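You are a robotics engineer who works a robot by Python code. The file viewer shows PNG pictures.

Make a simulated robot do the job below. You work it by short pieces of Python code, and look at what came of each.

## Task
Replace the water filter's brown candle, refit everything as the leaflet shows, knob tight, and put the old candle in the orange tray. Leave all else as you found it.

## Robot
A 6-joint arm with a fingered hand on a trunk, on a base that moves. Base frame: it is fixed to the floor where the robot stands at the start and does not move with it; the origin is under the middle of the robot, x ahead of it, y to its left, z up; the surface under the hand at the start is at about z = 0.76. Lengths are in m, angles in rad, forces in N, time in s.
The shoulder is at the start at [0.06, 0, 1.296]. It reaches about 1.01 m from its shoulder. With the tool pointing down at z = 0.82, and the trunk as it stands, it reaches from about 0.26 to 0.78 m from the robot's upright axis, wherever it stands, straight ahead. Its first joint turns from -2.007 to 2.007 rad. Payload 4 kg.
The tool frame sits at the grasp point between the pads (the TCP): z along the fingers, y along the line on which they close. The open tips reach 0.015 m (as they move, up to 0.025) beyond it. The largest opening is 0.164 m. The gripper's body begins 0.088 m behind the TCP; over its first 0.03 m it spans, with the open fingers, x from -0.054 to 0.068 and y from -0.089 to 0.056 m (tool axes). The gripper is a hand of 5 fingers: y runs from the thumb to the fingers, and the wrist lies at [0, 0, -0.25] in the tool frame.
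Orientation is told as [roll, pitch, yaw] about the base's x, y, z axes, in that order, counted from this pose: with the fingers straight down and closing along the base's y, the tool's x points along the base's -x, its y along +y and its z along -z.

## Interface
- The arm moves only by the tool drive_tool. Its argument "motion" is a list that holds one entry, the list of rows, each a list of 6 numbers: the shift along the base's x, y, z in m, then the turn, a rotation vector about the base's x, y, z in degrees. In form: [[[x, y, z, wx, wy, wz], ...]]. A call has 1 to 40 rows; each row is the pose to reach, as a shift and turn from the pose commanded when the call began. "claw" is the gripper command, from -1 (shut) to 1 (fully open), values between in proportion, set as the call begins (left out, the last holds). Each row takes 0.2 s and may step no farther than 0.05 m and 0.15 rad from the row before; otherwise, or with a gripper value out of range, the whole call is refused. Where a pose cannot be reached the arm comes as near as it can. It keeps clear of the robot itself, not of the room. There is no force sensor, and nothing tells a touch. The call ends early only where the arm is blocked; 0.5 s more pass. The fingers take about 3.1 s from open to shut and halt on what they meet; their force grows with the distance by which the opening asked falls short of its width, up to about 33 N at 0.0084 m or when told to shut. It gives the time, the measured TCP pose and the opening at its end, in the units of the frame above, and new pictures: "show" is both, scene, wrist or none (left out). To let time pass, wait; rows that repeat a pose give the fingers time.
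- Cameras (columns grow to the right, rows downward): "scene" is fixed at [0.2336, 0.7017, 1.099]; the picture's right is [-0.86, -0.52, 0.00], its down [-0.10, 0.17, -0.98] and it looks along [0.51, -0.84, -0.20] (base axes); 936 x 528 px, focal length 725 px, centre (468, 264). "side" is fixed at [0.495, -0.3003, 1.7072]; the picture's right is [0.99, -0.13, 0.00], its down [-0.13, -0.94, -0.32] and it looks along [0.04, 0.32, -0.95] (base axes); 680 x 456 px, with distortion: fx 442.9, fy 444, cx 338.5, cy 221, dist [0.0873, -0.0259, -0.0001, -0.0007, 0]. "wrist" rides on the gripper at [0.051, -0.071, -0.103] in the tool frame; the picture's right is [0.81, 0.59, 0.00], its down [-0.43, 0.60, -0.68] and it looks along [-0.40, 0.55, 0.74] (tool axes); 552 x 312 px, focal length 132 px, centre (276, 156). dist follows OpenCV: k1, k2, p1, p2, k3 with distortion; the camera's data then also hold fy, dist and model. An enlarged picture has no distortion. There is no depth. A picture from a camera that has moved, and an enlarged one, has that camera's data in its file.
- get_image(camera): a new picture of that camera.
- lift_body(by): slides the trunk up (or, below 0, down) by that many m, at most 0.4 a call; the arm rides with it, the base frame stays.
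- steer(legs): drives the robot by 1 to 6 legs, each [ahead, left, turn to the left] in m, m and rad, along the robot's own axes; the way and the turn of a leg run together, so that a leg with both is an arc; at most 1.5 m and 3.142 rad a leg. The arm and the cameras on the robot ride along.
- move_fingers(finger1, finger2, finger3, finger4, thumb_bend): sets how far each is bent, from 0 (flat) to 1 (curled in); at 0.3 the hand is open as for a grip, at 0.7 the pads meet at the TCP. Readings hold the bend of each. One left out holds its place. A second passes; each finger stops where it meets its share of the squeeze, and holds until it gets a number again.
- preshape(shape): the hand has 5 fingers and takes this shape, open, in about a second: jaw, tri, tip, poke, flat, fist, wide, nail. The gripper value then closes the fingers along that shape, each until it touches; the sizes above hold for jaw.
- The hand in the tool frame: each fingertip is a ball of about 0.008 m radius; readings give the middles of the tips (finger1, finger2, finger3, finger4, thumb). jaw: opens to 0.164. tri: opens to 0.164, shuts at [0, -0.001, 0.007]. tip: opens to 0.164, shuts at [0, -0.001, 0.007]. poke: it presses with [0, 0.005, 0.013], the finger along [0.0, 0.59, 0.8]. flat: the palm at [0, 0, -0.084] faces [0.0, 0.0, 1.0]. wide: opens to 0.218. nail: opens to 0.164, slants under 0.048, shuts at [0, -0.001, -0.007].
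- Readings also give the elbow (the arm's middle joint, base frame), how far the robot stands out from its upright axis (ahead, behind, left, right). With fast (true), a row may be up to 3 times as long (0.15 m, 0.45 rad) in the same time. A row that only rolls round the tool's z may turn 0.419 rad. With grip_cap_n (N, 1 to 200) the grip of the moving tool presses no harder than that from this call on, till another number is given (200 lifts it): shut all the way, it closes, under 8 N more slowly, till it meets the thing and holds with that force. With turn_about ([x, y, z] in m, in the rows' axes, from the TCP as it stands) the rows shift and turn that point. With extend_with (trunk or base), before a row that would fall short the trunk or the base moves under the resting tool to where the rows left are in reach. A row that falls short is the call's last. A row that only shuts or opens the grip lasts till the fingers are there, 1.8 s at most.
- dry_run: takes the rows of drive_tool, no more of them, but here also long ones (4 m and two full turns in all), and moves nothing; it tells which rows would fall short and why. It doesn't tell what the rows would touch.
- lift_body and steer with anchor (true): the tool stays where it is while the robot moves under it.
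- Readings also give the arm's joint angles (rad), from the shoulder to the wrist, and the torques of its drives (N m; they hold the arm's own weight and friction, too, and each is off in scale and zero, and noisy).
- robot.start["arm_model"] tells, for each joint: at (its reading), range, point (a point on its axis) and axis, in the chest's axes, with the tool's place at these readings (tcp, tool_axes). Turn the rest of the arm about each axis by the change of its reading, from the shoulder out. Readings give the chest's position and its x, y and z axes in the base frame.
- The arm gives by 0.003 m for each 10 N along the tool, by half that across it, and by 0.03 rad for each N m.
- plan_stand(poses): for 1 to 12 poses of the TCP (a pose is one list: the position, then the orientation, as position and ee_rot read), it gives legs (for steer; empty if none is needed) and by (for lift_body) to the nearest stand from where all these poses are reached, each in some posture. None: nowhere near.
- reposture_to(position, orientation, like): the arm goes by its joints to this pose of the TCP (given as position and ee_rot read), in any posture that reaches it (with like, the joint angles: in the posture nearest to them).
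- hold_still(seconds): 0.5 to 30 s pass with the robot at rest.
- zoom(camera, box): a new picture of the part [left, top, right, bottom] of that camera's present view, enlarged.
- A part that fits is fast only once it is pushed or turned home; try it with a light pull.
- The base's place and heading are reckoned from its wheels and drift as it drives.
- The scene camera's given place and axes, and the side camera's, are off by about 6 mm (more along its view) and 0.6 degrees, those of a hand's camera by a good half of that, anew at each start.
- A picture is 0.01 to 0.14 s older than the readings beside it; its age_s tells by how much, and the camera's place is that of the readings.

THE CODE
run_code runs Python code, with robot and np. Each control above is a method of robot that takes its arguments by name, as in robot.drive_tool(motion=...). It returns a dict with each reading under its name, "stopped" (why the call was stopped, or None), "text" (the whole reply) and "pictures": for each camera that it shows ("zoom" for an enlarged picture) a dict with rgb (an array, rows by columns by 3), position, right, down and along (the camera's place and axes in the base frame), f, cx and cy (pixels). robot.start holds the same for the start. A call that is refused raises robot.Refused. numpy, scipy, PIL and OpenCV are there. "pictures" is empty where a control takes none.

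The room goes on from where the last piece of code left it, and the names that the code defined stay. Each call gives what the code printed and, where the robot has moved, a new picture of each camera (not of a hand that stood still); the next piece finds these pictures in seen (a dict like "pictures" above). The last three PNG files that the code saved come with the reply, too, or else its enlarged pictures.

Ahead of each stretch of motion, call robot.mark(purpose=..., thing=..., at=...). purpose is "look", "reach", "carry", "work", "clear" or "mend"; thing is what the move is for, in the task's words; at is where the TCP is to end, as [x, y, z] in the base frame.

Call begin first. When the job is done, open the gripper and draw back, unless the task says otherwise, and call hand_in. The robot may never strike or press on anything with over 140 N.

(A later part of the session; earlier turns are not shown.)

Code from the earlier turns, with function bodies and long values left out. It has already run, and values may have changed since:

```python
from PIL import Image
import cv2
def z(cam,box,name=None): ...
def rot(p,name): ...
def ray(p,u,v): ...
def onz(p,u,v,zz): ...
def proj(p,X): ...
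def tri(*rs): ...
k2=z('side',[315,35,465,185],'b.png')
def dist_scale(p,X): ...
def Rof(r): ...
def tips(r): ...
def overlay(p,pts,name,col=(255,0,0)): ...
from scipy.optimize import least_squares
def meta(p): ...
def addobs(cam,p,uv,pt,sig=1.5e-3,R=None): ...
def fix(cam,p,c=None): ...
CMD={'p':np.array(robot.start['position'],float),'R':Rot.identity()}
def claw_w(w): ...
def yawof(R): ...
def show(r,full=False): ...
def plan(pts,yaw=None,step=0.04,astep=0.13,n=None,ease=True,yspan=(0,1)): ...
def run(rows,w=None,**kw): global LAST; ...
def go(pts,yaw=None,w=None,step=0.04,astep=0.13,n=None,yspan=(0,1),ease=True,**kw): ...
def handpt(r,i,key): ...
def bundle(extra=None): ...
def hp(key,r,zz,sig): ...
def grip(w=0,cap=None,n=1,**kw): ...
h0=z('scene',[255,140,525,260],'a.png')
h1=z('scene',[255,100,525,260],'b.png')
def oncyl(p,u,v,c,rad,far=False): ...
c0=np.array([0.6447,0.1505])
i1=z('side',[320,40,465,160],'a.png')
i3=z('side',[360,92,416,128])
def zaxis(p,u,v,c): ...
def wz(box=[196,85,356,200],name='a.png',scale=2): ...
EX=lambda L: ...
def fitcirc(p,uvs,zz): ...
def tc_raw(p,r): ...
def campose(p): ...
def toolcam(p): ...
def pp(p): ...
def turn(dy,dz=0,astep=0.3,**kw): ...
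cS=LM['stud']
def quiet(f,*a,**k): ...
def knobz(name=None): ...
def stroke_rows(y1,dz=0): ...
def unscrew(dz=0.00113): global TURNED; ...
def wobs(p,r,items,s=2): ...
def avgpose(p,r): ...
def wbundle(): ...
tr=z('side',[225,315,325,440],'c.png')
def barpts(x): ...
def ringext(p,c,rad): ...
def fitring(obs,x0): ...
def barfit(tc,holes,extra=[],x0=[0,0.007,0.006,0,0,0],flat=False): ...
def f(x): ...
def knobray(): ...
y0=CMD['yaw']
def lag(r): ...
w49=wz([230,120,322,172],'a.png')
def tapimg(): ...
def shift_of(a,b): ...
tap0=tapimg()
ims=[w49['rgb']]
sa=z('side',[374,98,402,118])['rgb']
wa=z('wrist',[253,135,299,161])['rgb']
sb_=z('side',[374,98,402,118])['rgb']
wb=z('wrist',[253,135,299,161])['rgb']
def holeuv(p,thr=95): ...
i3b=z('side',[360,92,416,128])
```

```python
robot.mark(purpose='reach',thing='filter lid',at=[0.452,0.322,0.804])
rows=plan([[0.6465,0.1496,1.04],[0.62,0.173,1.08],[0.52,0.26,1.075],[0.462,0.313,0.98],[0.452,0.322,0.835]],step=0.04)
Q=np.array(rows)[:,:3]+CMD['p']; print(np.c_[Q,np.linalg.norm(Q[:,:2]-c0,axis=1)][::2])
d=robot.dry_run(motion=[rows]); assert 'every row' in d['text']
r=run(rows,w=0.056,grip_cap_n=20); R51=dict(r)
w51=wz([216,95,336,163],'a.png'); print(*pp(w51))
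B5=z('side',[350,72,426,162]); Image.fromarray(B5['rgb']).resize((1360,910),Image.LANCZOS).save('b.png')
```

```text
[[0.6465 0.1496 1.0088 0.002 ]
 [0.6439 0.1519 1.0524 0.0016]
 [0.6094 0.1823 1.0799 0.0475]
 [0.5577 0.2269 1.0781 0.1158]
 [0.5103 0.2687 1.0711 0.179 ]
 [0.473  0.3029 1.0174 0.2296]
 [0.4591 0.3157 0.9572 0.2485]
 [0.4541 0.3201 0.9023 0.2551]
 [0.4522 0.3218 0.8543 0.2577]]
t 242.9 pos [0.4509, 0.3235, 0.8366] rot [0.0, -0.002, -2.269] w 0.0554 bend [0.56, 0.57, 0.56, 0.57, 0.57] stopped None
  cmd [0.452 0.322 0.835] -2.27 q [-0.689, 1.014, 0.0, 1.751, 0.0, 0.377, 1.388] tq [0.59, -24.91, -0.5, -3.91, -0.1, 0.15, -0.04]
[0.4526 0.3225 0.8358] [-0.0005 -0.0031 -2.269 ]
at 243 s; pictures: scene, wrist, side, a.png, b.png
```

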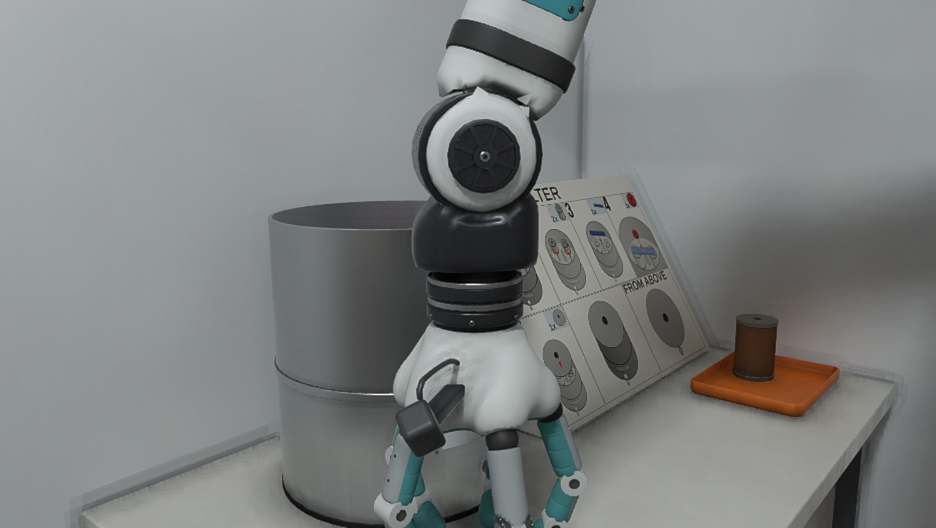

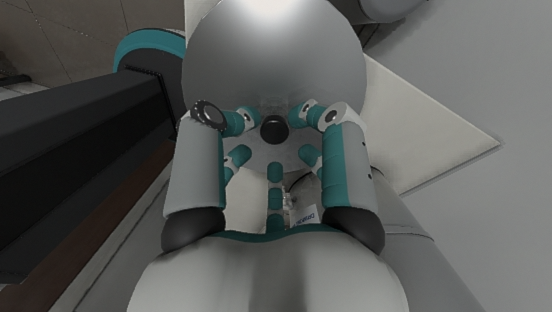

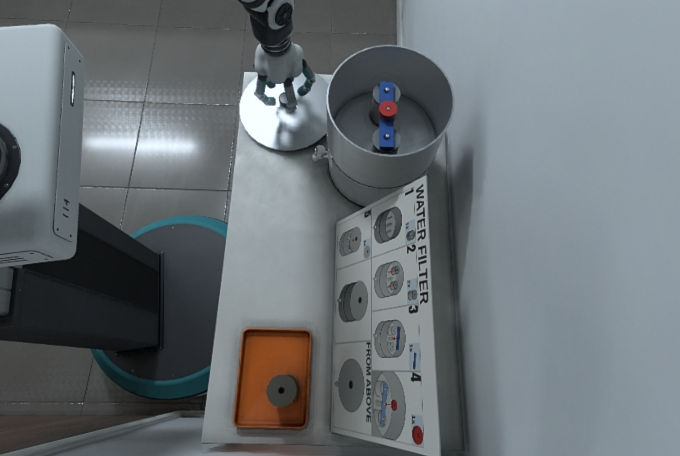

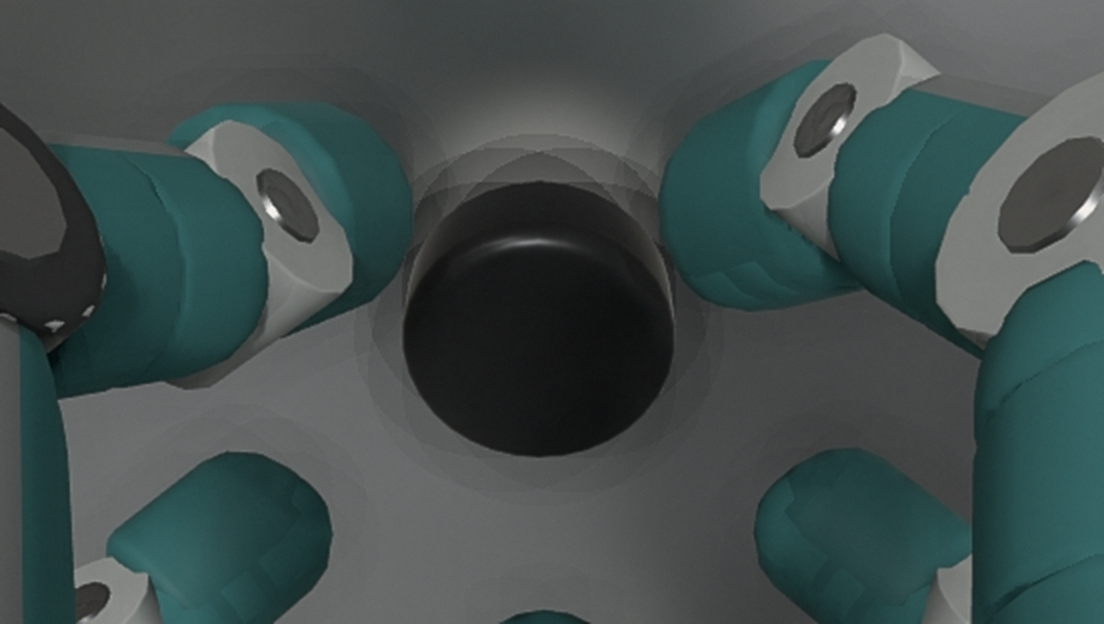

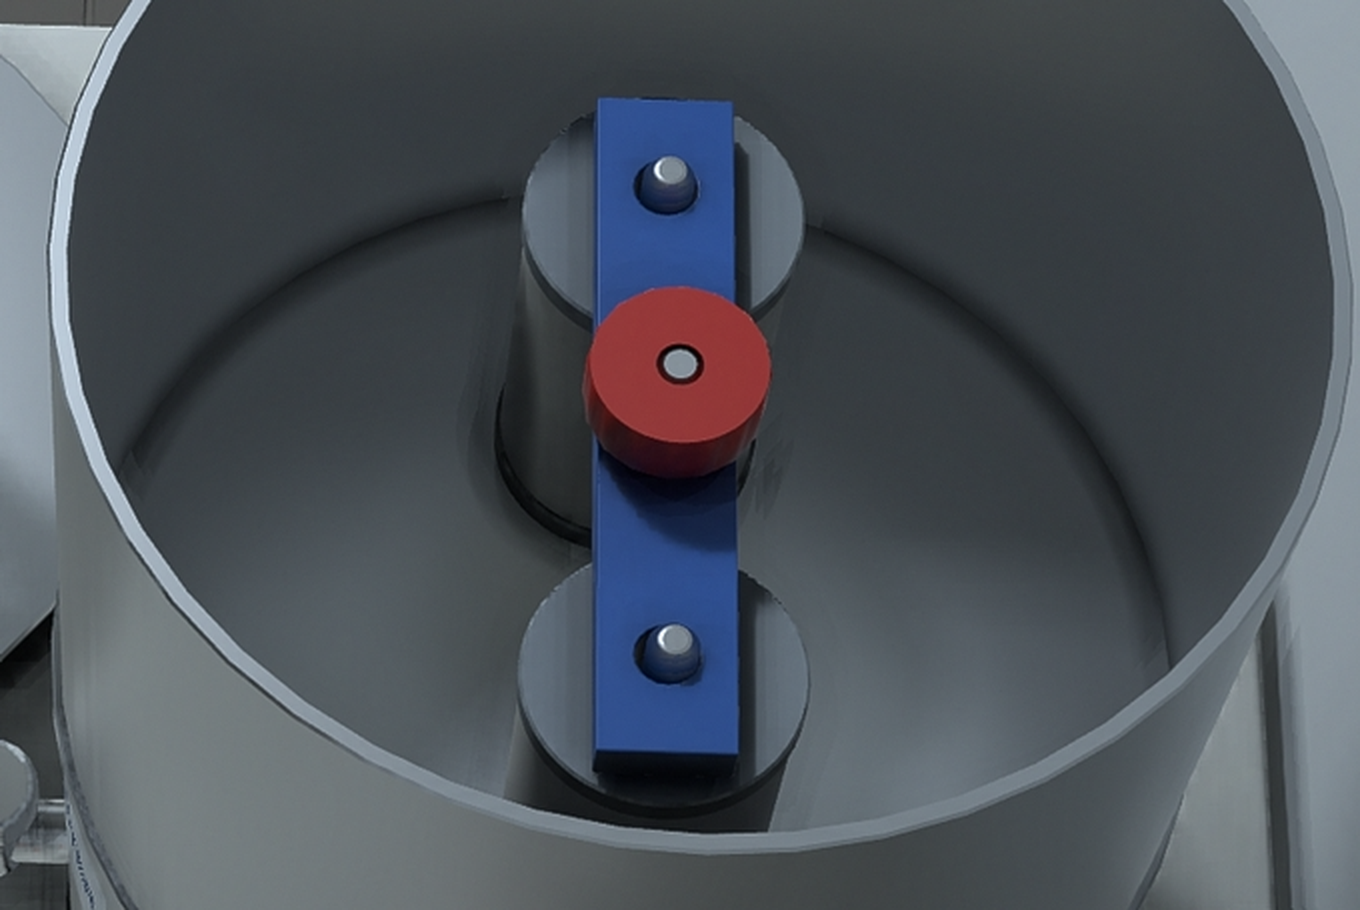

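```python
P,Rh=avgpose(w51,R51); tc=toolcam(w51); zk=P[2]-0.8045
def f(x):
    m=ringext(tc,[x[0],x[1],zk],0.0178); return np.array([m[0]-404/2,m[1]-674/2,m[3]-456/2])
s=least_squares(f,[0,0],x_scale=1e-3); sh=Rh@np.r_[s.x,0]; print(s.x,s.fun,sh)
assert np.linalg.norm(sh)<0.005
r=go([[0.452+sh[0]*0.7,0.322+sh[1]*0.7,0.8035]],step=0.012)
r=grip(0,20); print(r['fingertips'])
w52=wz([216,105,336,173],'a.png')
robot.mark(purpose='carry',thing='filter lid',at=[0.6463,0.1495,1.058])
p0=CMD['p'].copy()
rows=plan([[p0[0],p0[1],0.86],[p0[0],p0[1],1.0],[0.462,0.314,1.085],[0.54,0.245,1.118],[0.63,0.164,1.105],[0.6463,0.1495,1.078]],step=0.036)
Q=np.array(rows)[:,:3]+CMD['p']; print(np.c_[Q,np.linalg.norm(Q[:,:2]-c0,axis=1)][7:])
d=robot.dry_run(motion=[rows]); print(d['text'])
```

```text
[-0.0014  0.0012] [ 0.2588 -0.2596 -0.0531] [ 0.     -0.0018  0.    ]
t 244.0 pos [0.4503, 0.3217, 0.8046] rot [0.0, 0.0, -2.269] w 0.0554 bend [0.56, 0.57, 0.56, 0.57, 0.57] stopped None
  cmd [0.452  0.3207 0.8035] -2.27 q [-0.688, 1.093, 0.0, 1.705, 0.0, 0.344, 1.384] tq [0.72, -24.54, -0.56, -3.66, -0.18, 0.14, 0.02]
t 245.5 pos [0.4499, 0.3219, 0.8046] rot [0.0, -0.002, -2.267] w 0.03 bend [0.63, 0.63, 0.63, 0.63, 0.63] stopped None
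  cmd [0.452  0.3207 0.8035] -2.27 q [-0.688, 1.093, 0.0, 1.707, 0.002, 0.342, 1.384] tq [1.41, -24.55, -0.34, -3.6, -0.09, 0.18, -0.01]
[[0.0217, -0.0076, 0.0065], [0.0147, 0.0194, 0.0056], [-0.013, 0.0181, 0.0054], [-0.0218, -0.0057, 0.0057], [0.0001, -0.0221, 0.0065]]
[[0.452  0.3207 0.9873 0.2571]
 [0.4525 0.3204 1.0181 0.2565]
 [0.4555 0.3184 1.0527 0.253 ]
 [0.4604 0.3151 1.0803 0.2471]
 [0.4705 0.3071 1.0952 0.2342]
 [0.4918 0.2882 1.1072 0.2057]
 [0.5177 0.265  1.1153 0.171 ]
 [0.5411 0.244  1.118  0.1395]
 [0.5624 0.2249 1.1173 0.111 ]
 [0.5834 0.206  1.1154 0.0826]
 [0.6025 0.1887 1.1125 0.0569]
 [0.6185 0.1743 1.1088 0.0354]
 [0.6309 0.1632 1.1046 0.0188]
 [0.6398 0.1553 1.0926 0.0069]
 [0.6463 0.1495 1.078  0.0019]]
every row is in reach
fingertips at the last pose, as now bent (base frame): [[0.654, 0.171, 1.073], [0.669, 0.149, 1.073], [0.651, 0.129, 1.073], [0.627, 0.138, 1.073], [0.628, 0.164, 1.073]]
at 245 s; pictures: scene, wrist, side, a.png
```

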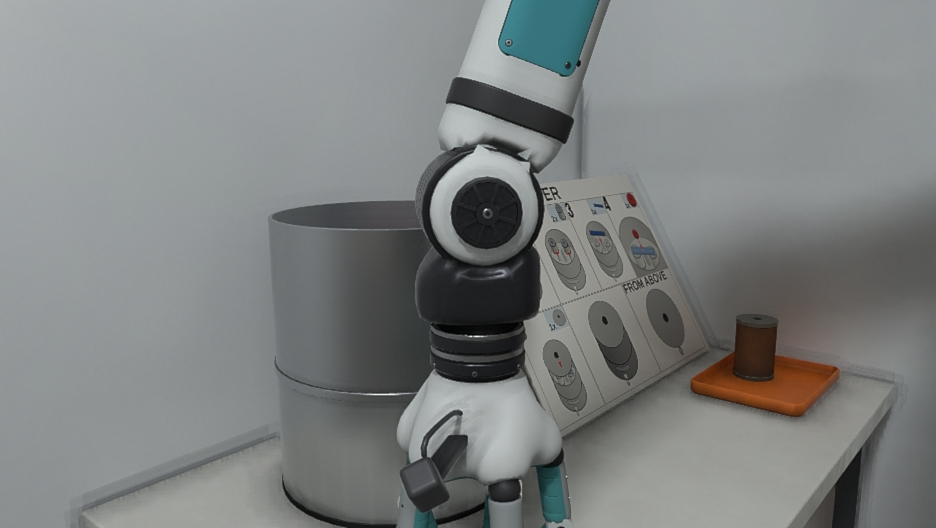

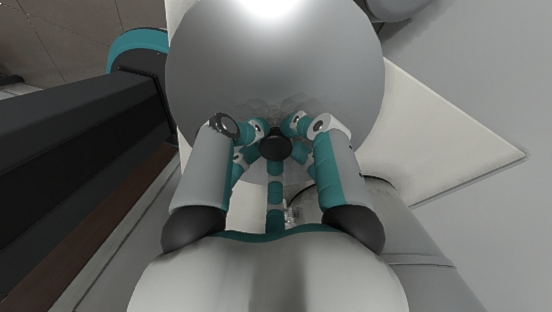

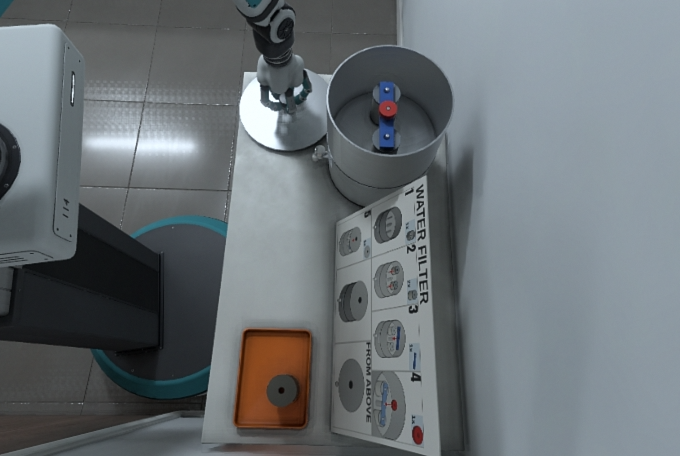

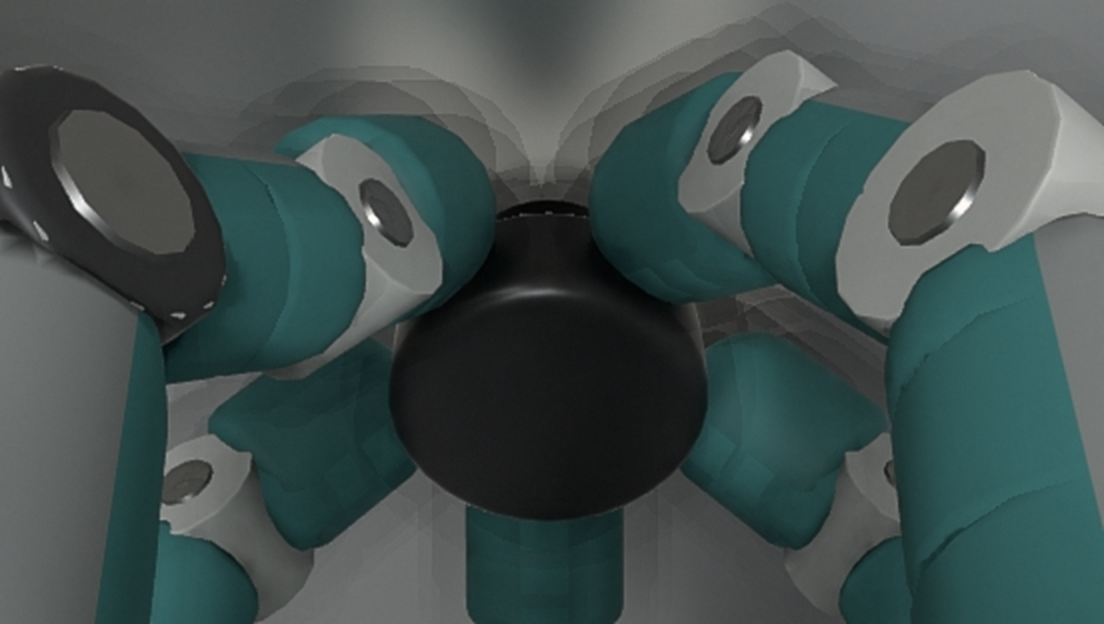

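```python
r=run(rows); R53=dict(r)
h2=z('scene',[255,100,525,260],'a.png')
h3=z('side',[315,25,470,175],'b.png')
w53=wz([216,105,336,173],'c.png'); print(*pp(w53))
```

```text
t 250.4 pos [0.6441, 0.1486, 1.079] rot [-0.001, -0.002, -2.269] w 0.03 bend [0.63, 0.63, 0.63, 0.64, 0.63] stopped None
  cmd [0.6463 0.1495 1.078 ] -2.27 q [-0.248, 0.688, 0.0, 1.532, 0.0, 0.922, 0.946] tq [0.28, -26.62, -0.53, -8.72, -0.2, 0.14, 0.04]
[0.6447 0.1487 1.0786] [-0.0006 -0.0037 -2.2691]
at 250 s; pictures: scene, wrist, side, a.png, b.png, c.png
```

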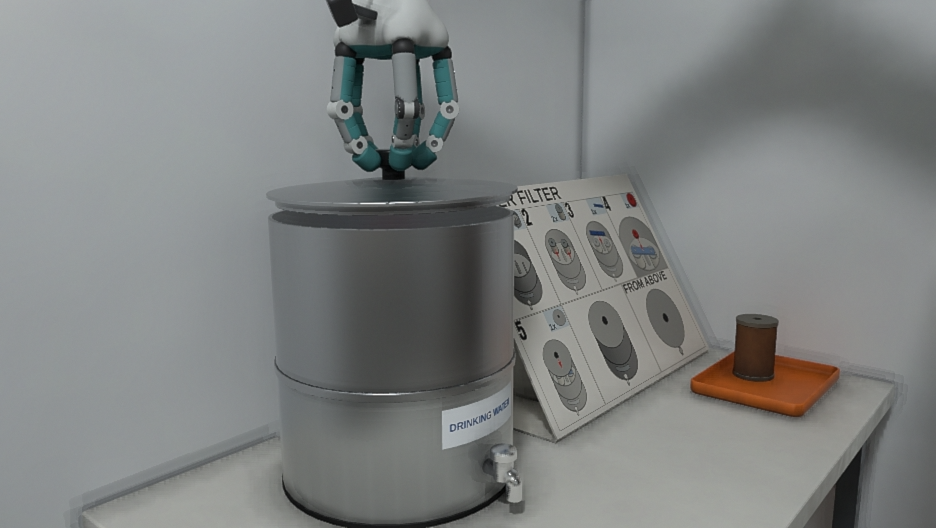

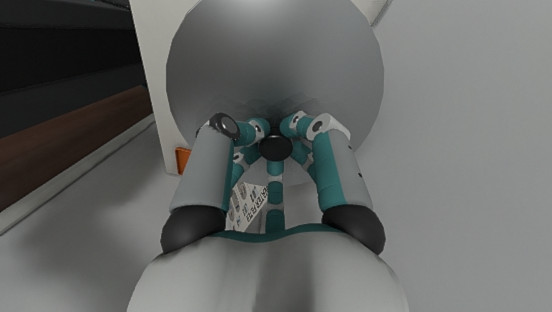

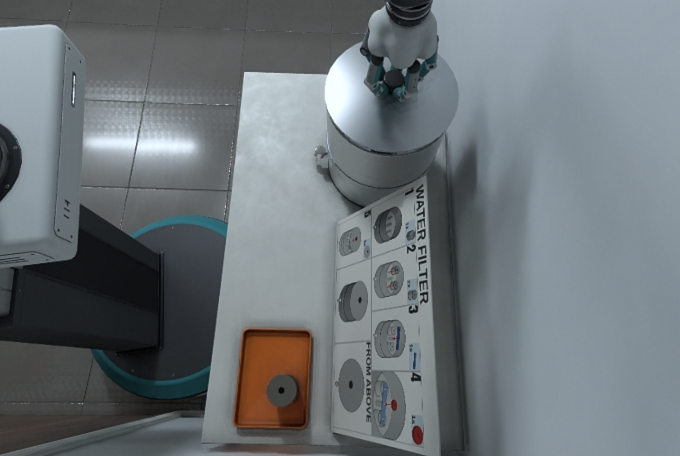

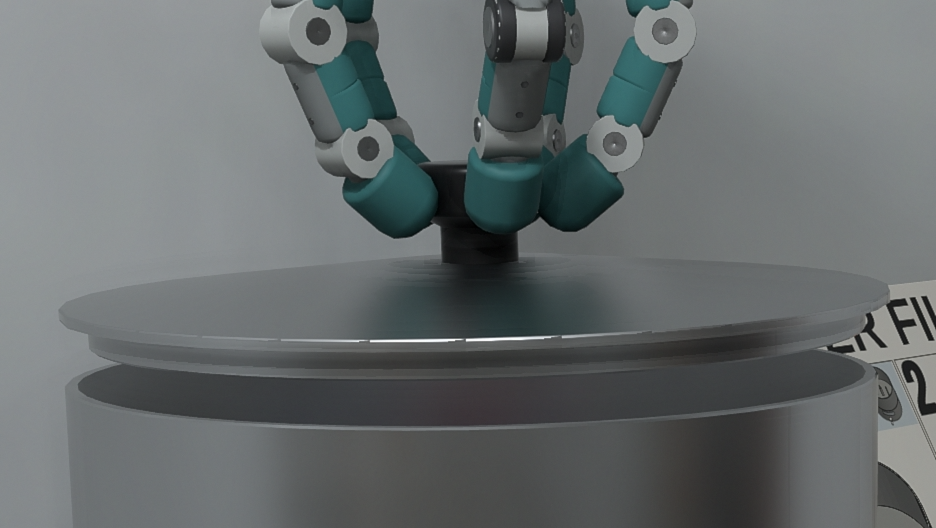

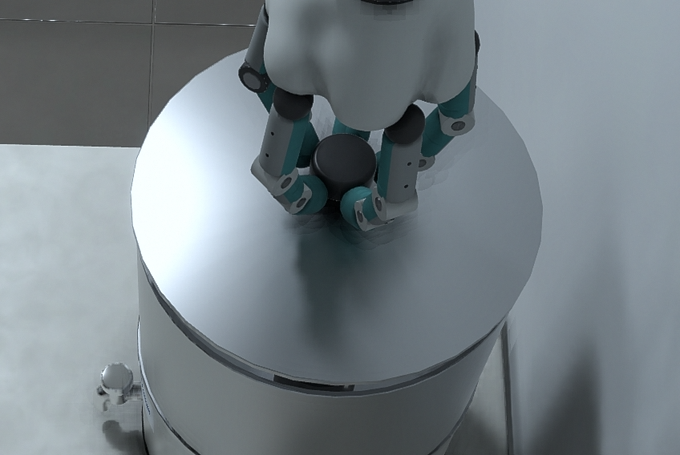

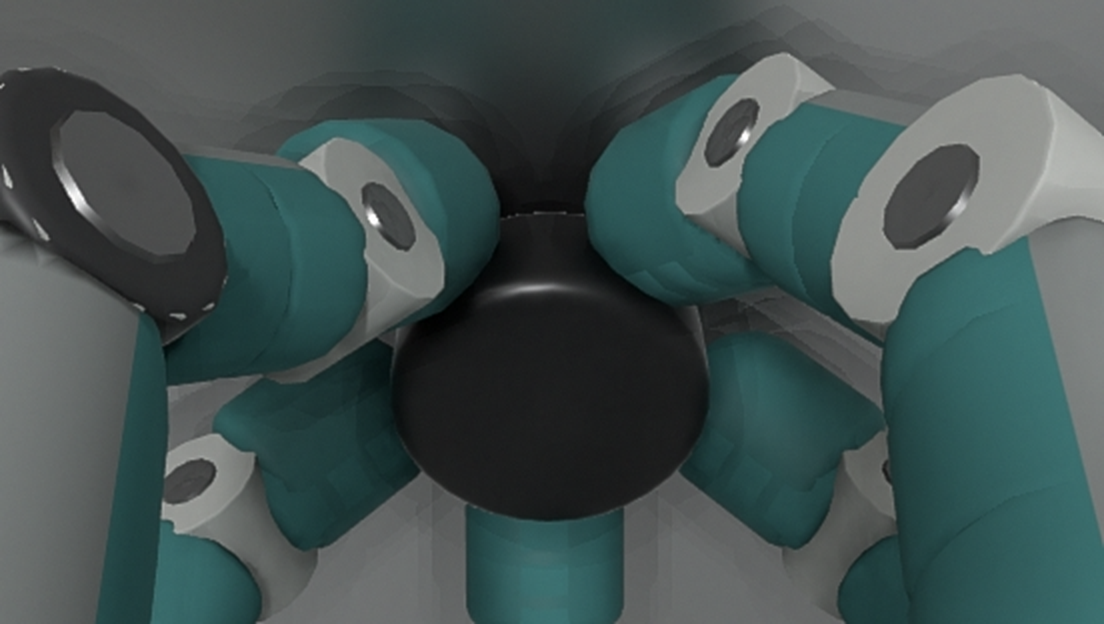

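```python
lid=fitring([(fix('scene',h2),(58,889,None,349)),(fix('side',h3),(131,543,None,381))],[0.645,0.15,1.042,0.118]); print('lid',lid)
lid0=fitring([(fix('scene',h0),(39,909,None,364)),(fix('side',k2),(141,542,None,367))],[0.645,0.15,1.022,0.118]); print('lid at first',lid0)
rim=fitring([(fix('scene',h1),(66,877,None,431)),(fix('side',i1),(86,577,19,440))],[0.645,0.15,1.02,0.116]); print('rim',rim)
```

```text
lid (array([0.6448, 0.1496, 1.0404, 0.1162]), array([-1.3, -1.2, -1.1, -0. , -3.8,  3.9]))
lid at first (array([0.6452, 0.1496, 1.022 , 0.1164]), array([-0.8, -1.2, -0.8, -0.8, -2.7,  3.2]))
rim (array([0.6456, 0.15  , 1.0204, 0.1143]), array([-1.4,  0.1, -0.8,  0.4, -1.8,  1.4,  0.8]))
at 250 s; pictures: none, as the robot has not moved
```

```python
r=run([[0.0006,0.0007,dz,0,0,0] for dz in [-0.004,-0.009,-0.013,-0.0165,-0.0195]])
h4=z('scene',[255,140,525,260],'a.png')
Image.fromarray(np.vstack([h0['rgb'][230:420],h4['rgb'][230:420]])).save('b.png')
```

```text
t 251.8 pos [0.6461, 0.1506, 1.0605] rot [-0.001, 0.0, -2.269] w 0.0301 bend [0.63, 0.63, 0.64, 0.64, 0.63] stopped None
  cmd [0.6469 0.1502 1.0585] -2.27 q [-0.25, 0.724, 0.0, 1.525, 0.002, 0.892, 0.948] tq [0.68, -26.04, -0.24, -8.86, -0.09, 0.34, 0.01]
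at 252 s; pictures: scene, wrist, side, a.png, b.png
```

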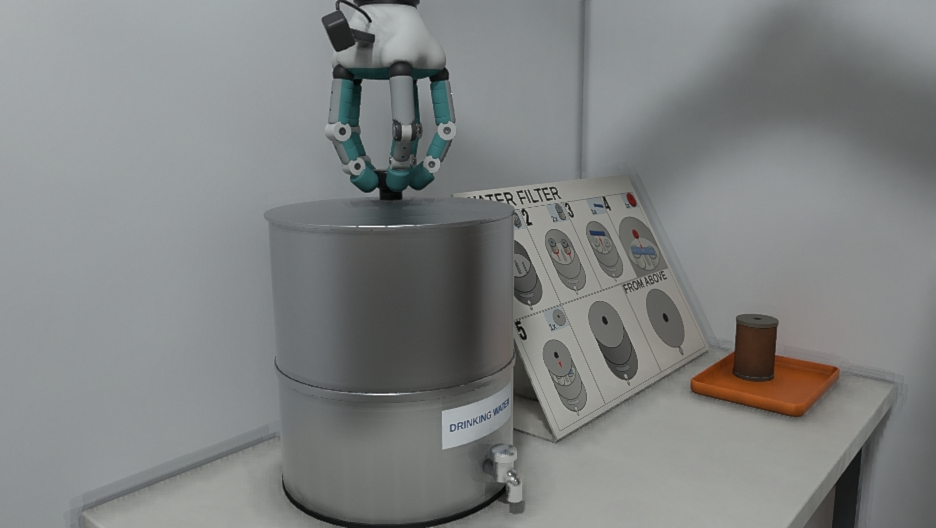

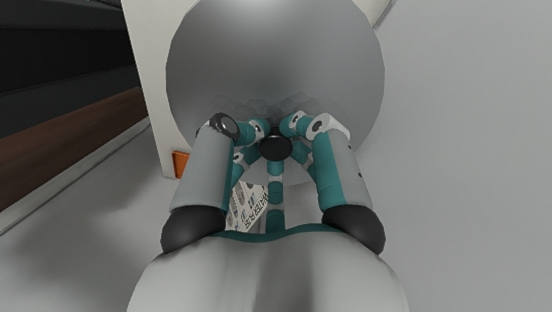

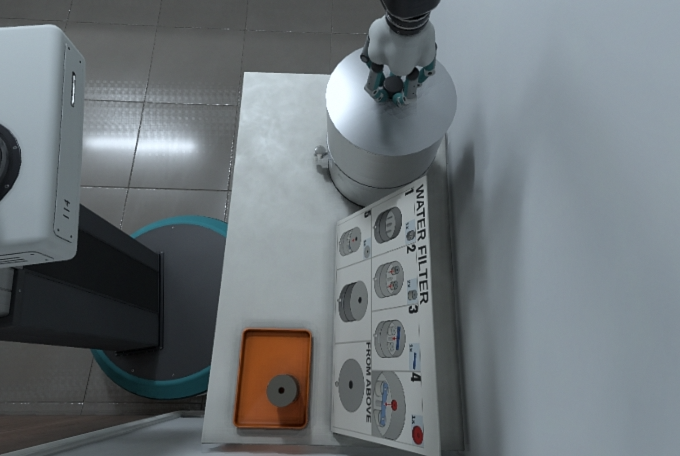

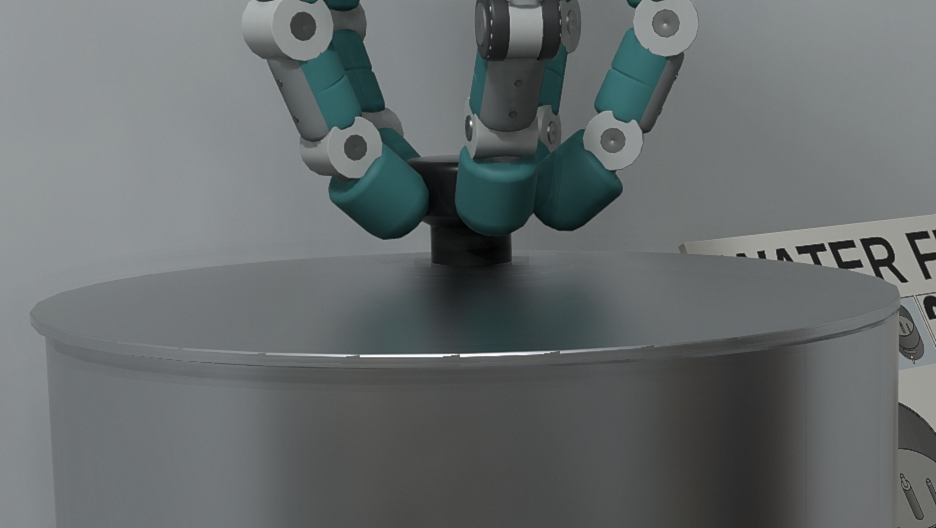

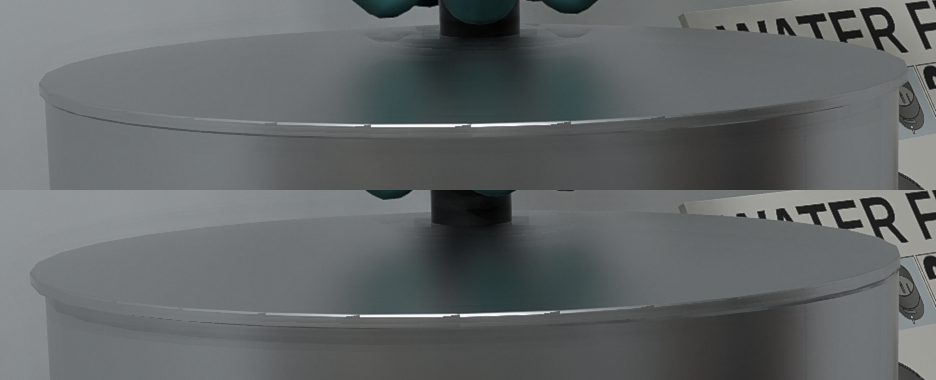

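```python
robot.mark(purpose='clear',thing='filter lid',at=[0.53,0.11,1.17])
r=run([[0,0,-0.0007,0,0,0]]*2,w=0.056)
r=go([[0.6469,0.1502,1.10],[0.62,0.14,1.15],[0.53,0.11,1.17]],w=0.164,step=0.03)
h5=z('scene',[255,140,525,260])
Image.fromarray(np.vstack([h0['rgb'][230:420],h5['rgb'][140:420]])).save('a.png')
k2b=z('side',[315,35,465,185]); Image.fromarray(np.hstack([k2['rgb'],k2b['rgb']])).save('b.png')
tr2=z('side',[225,315,325,440]); Image.fromarray(np.hstack([tr['rgb'],tr2['rgb']])).save('c.png')
```

```text
t 253.3 pos [0.6462, 0.1498, 1.0576] rot [0.0, -0.002, -2.269] w 0.0563 bend [0.56, 0.56, 0.57, 0.56, 0.56] stopped None
  cmd [0.6469 0.1502 1.0578] -2.27 q [-0.25, 0.728, 0.0, 1.524, -0.002, 0.892, 0.948] tq [0.81, -25.14, -0.38, -7.83, -0.1, 0.28, -0.03]
t 255.4 pos [0.5279, 0.1103, 1.1706] rot [0.004, 0.001, -2.268] w 0.1638 bend [0.3, 0.3, 0.3, 0.3, 0.3] stopped None
  cmd [0.53 0.11 1.17] -2.27 q [-0.23, 0.264, 0.0, 1.936, -0.002, 0.941, 0.929] tq [0.55, -17.4, -0.14, -8.15, -0.21, 0.35, 0.04]
at 255 s; pictures: scene, wrist, side, a.png, b.png, c.png
```

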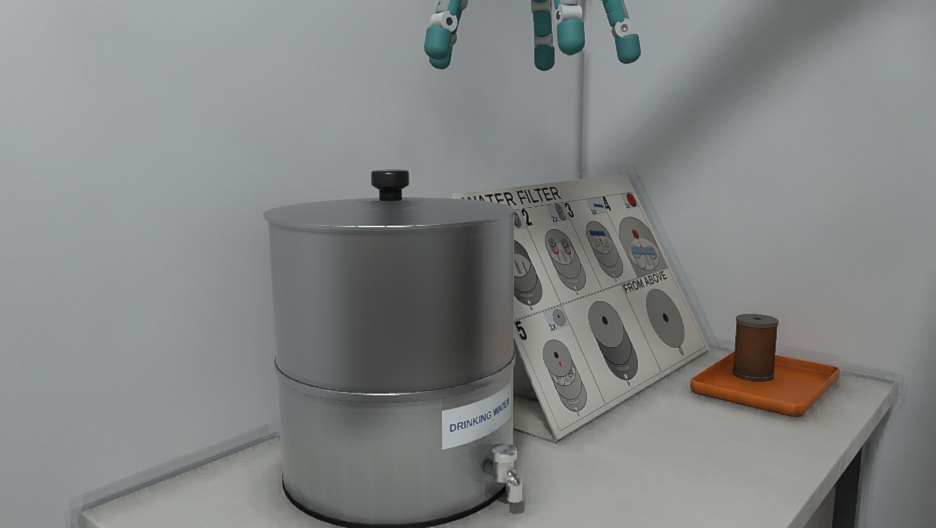

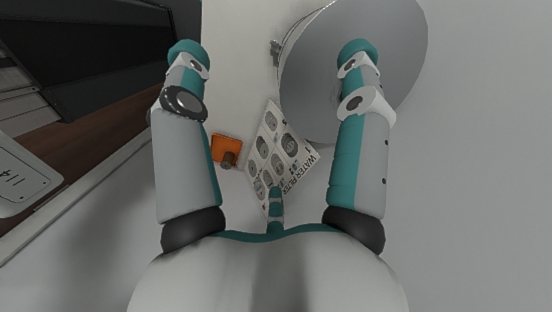

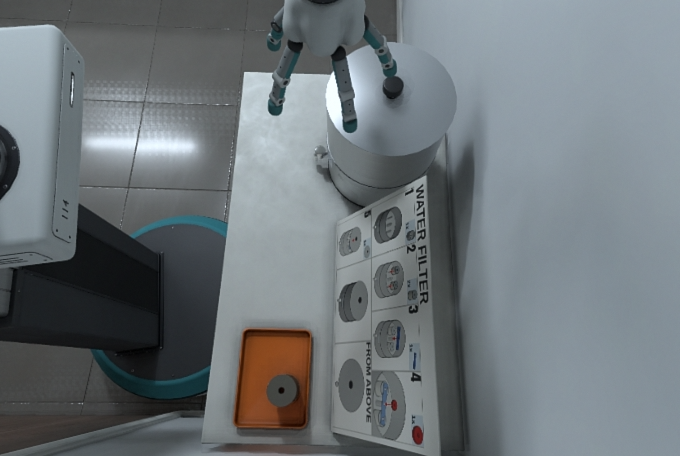

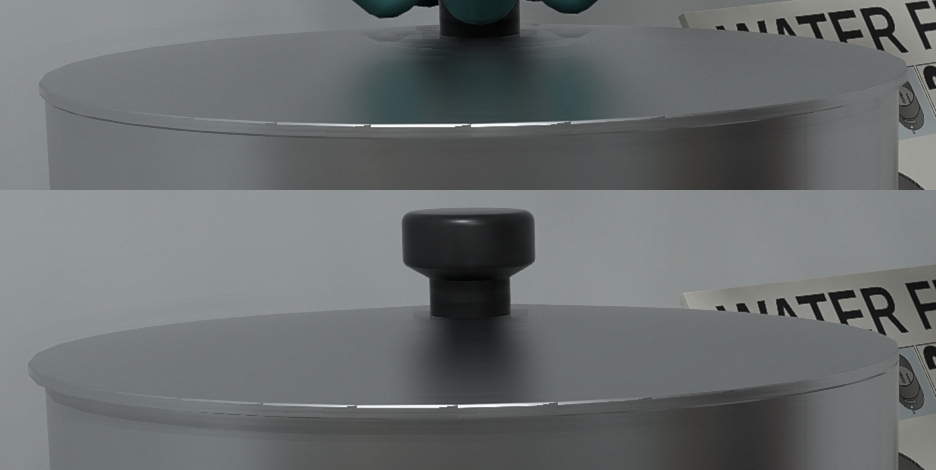

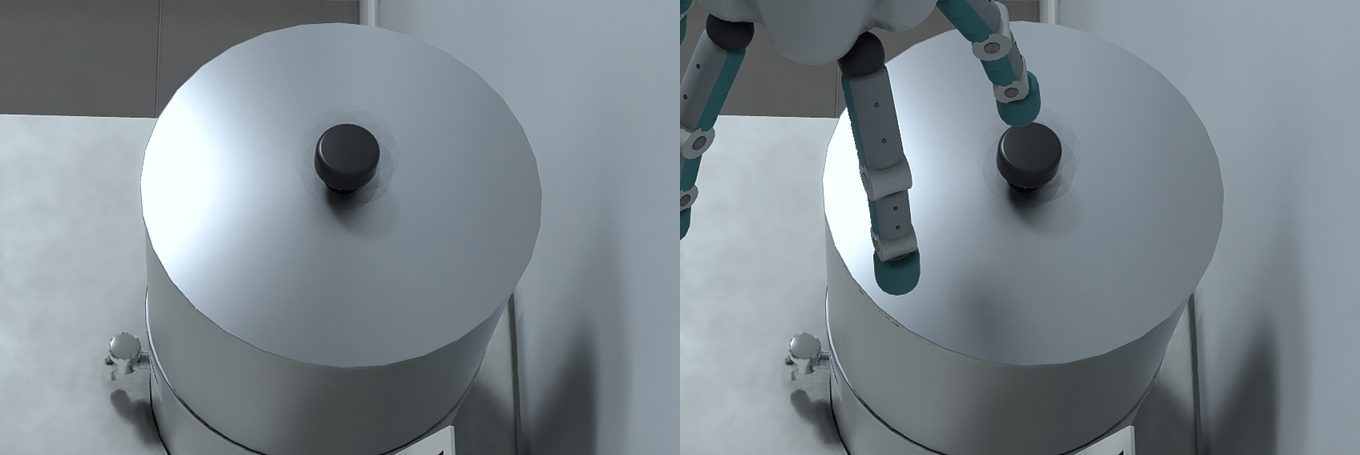

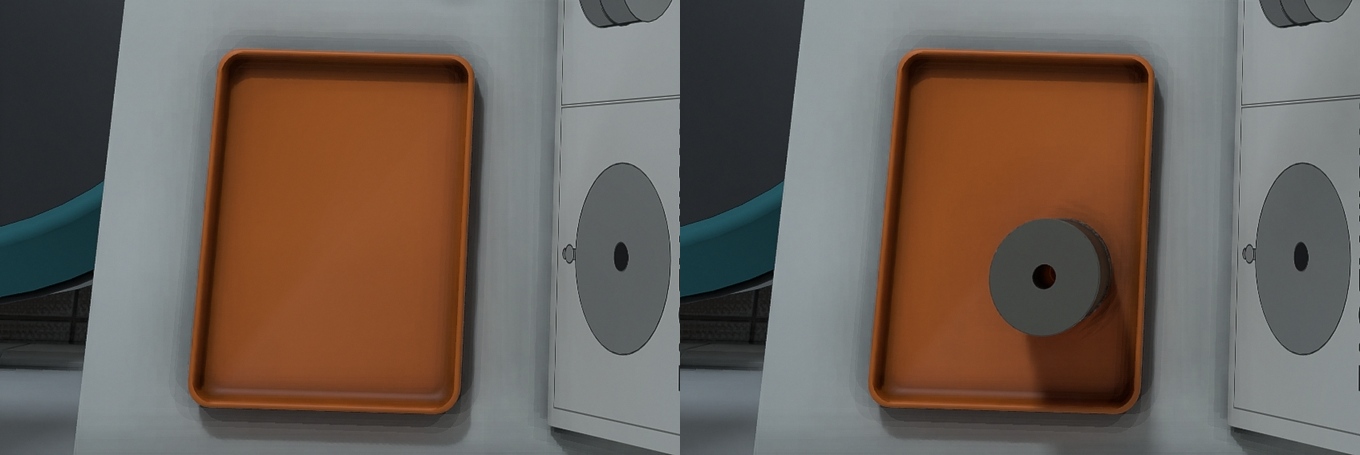

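Request:
hand_in()

```text
Handed in.
```

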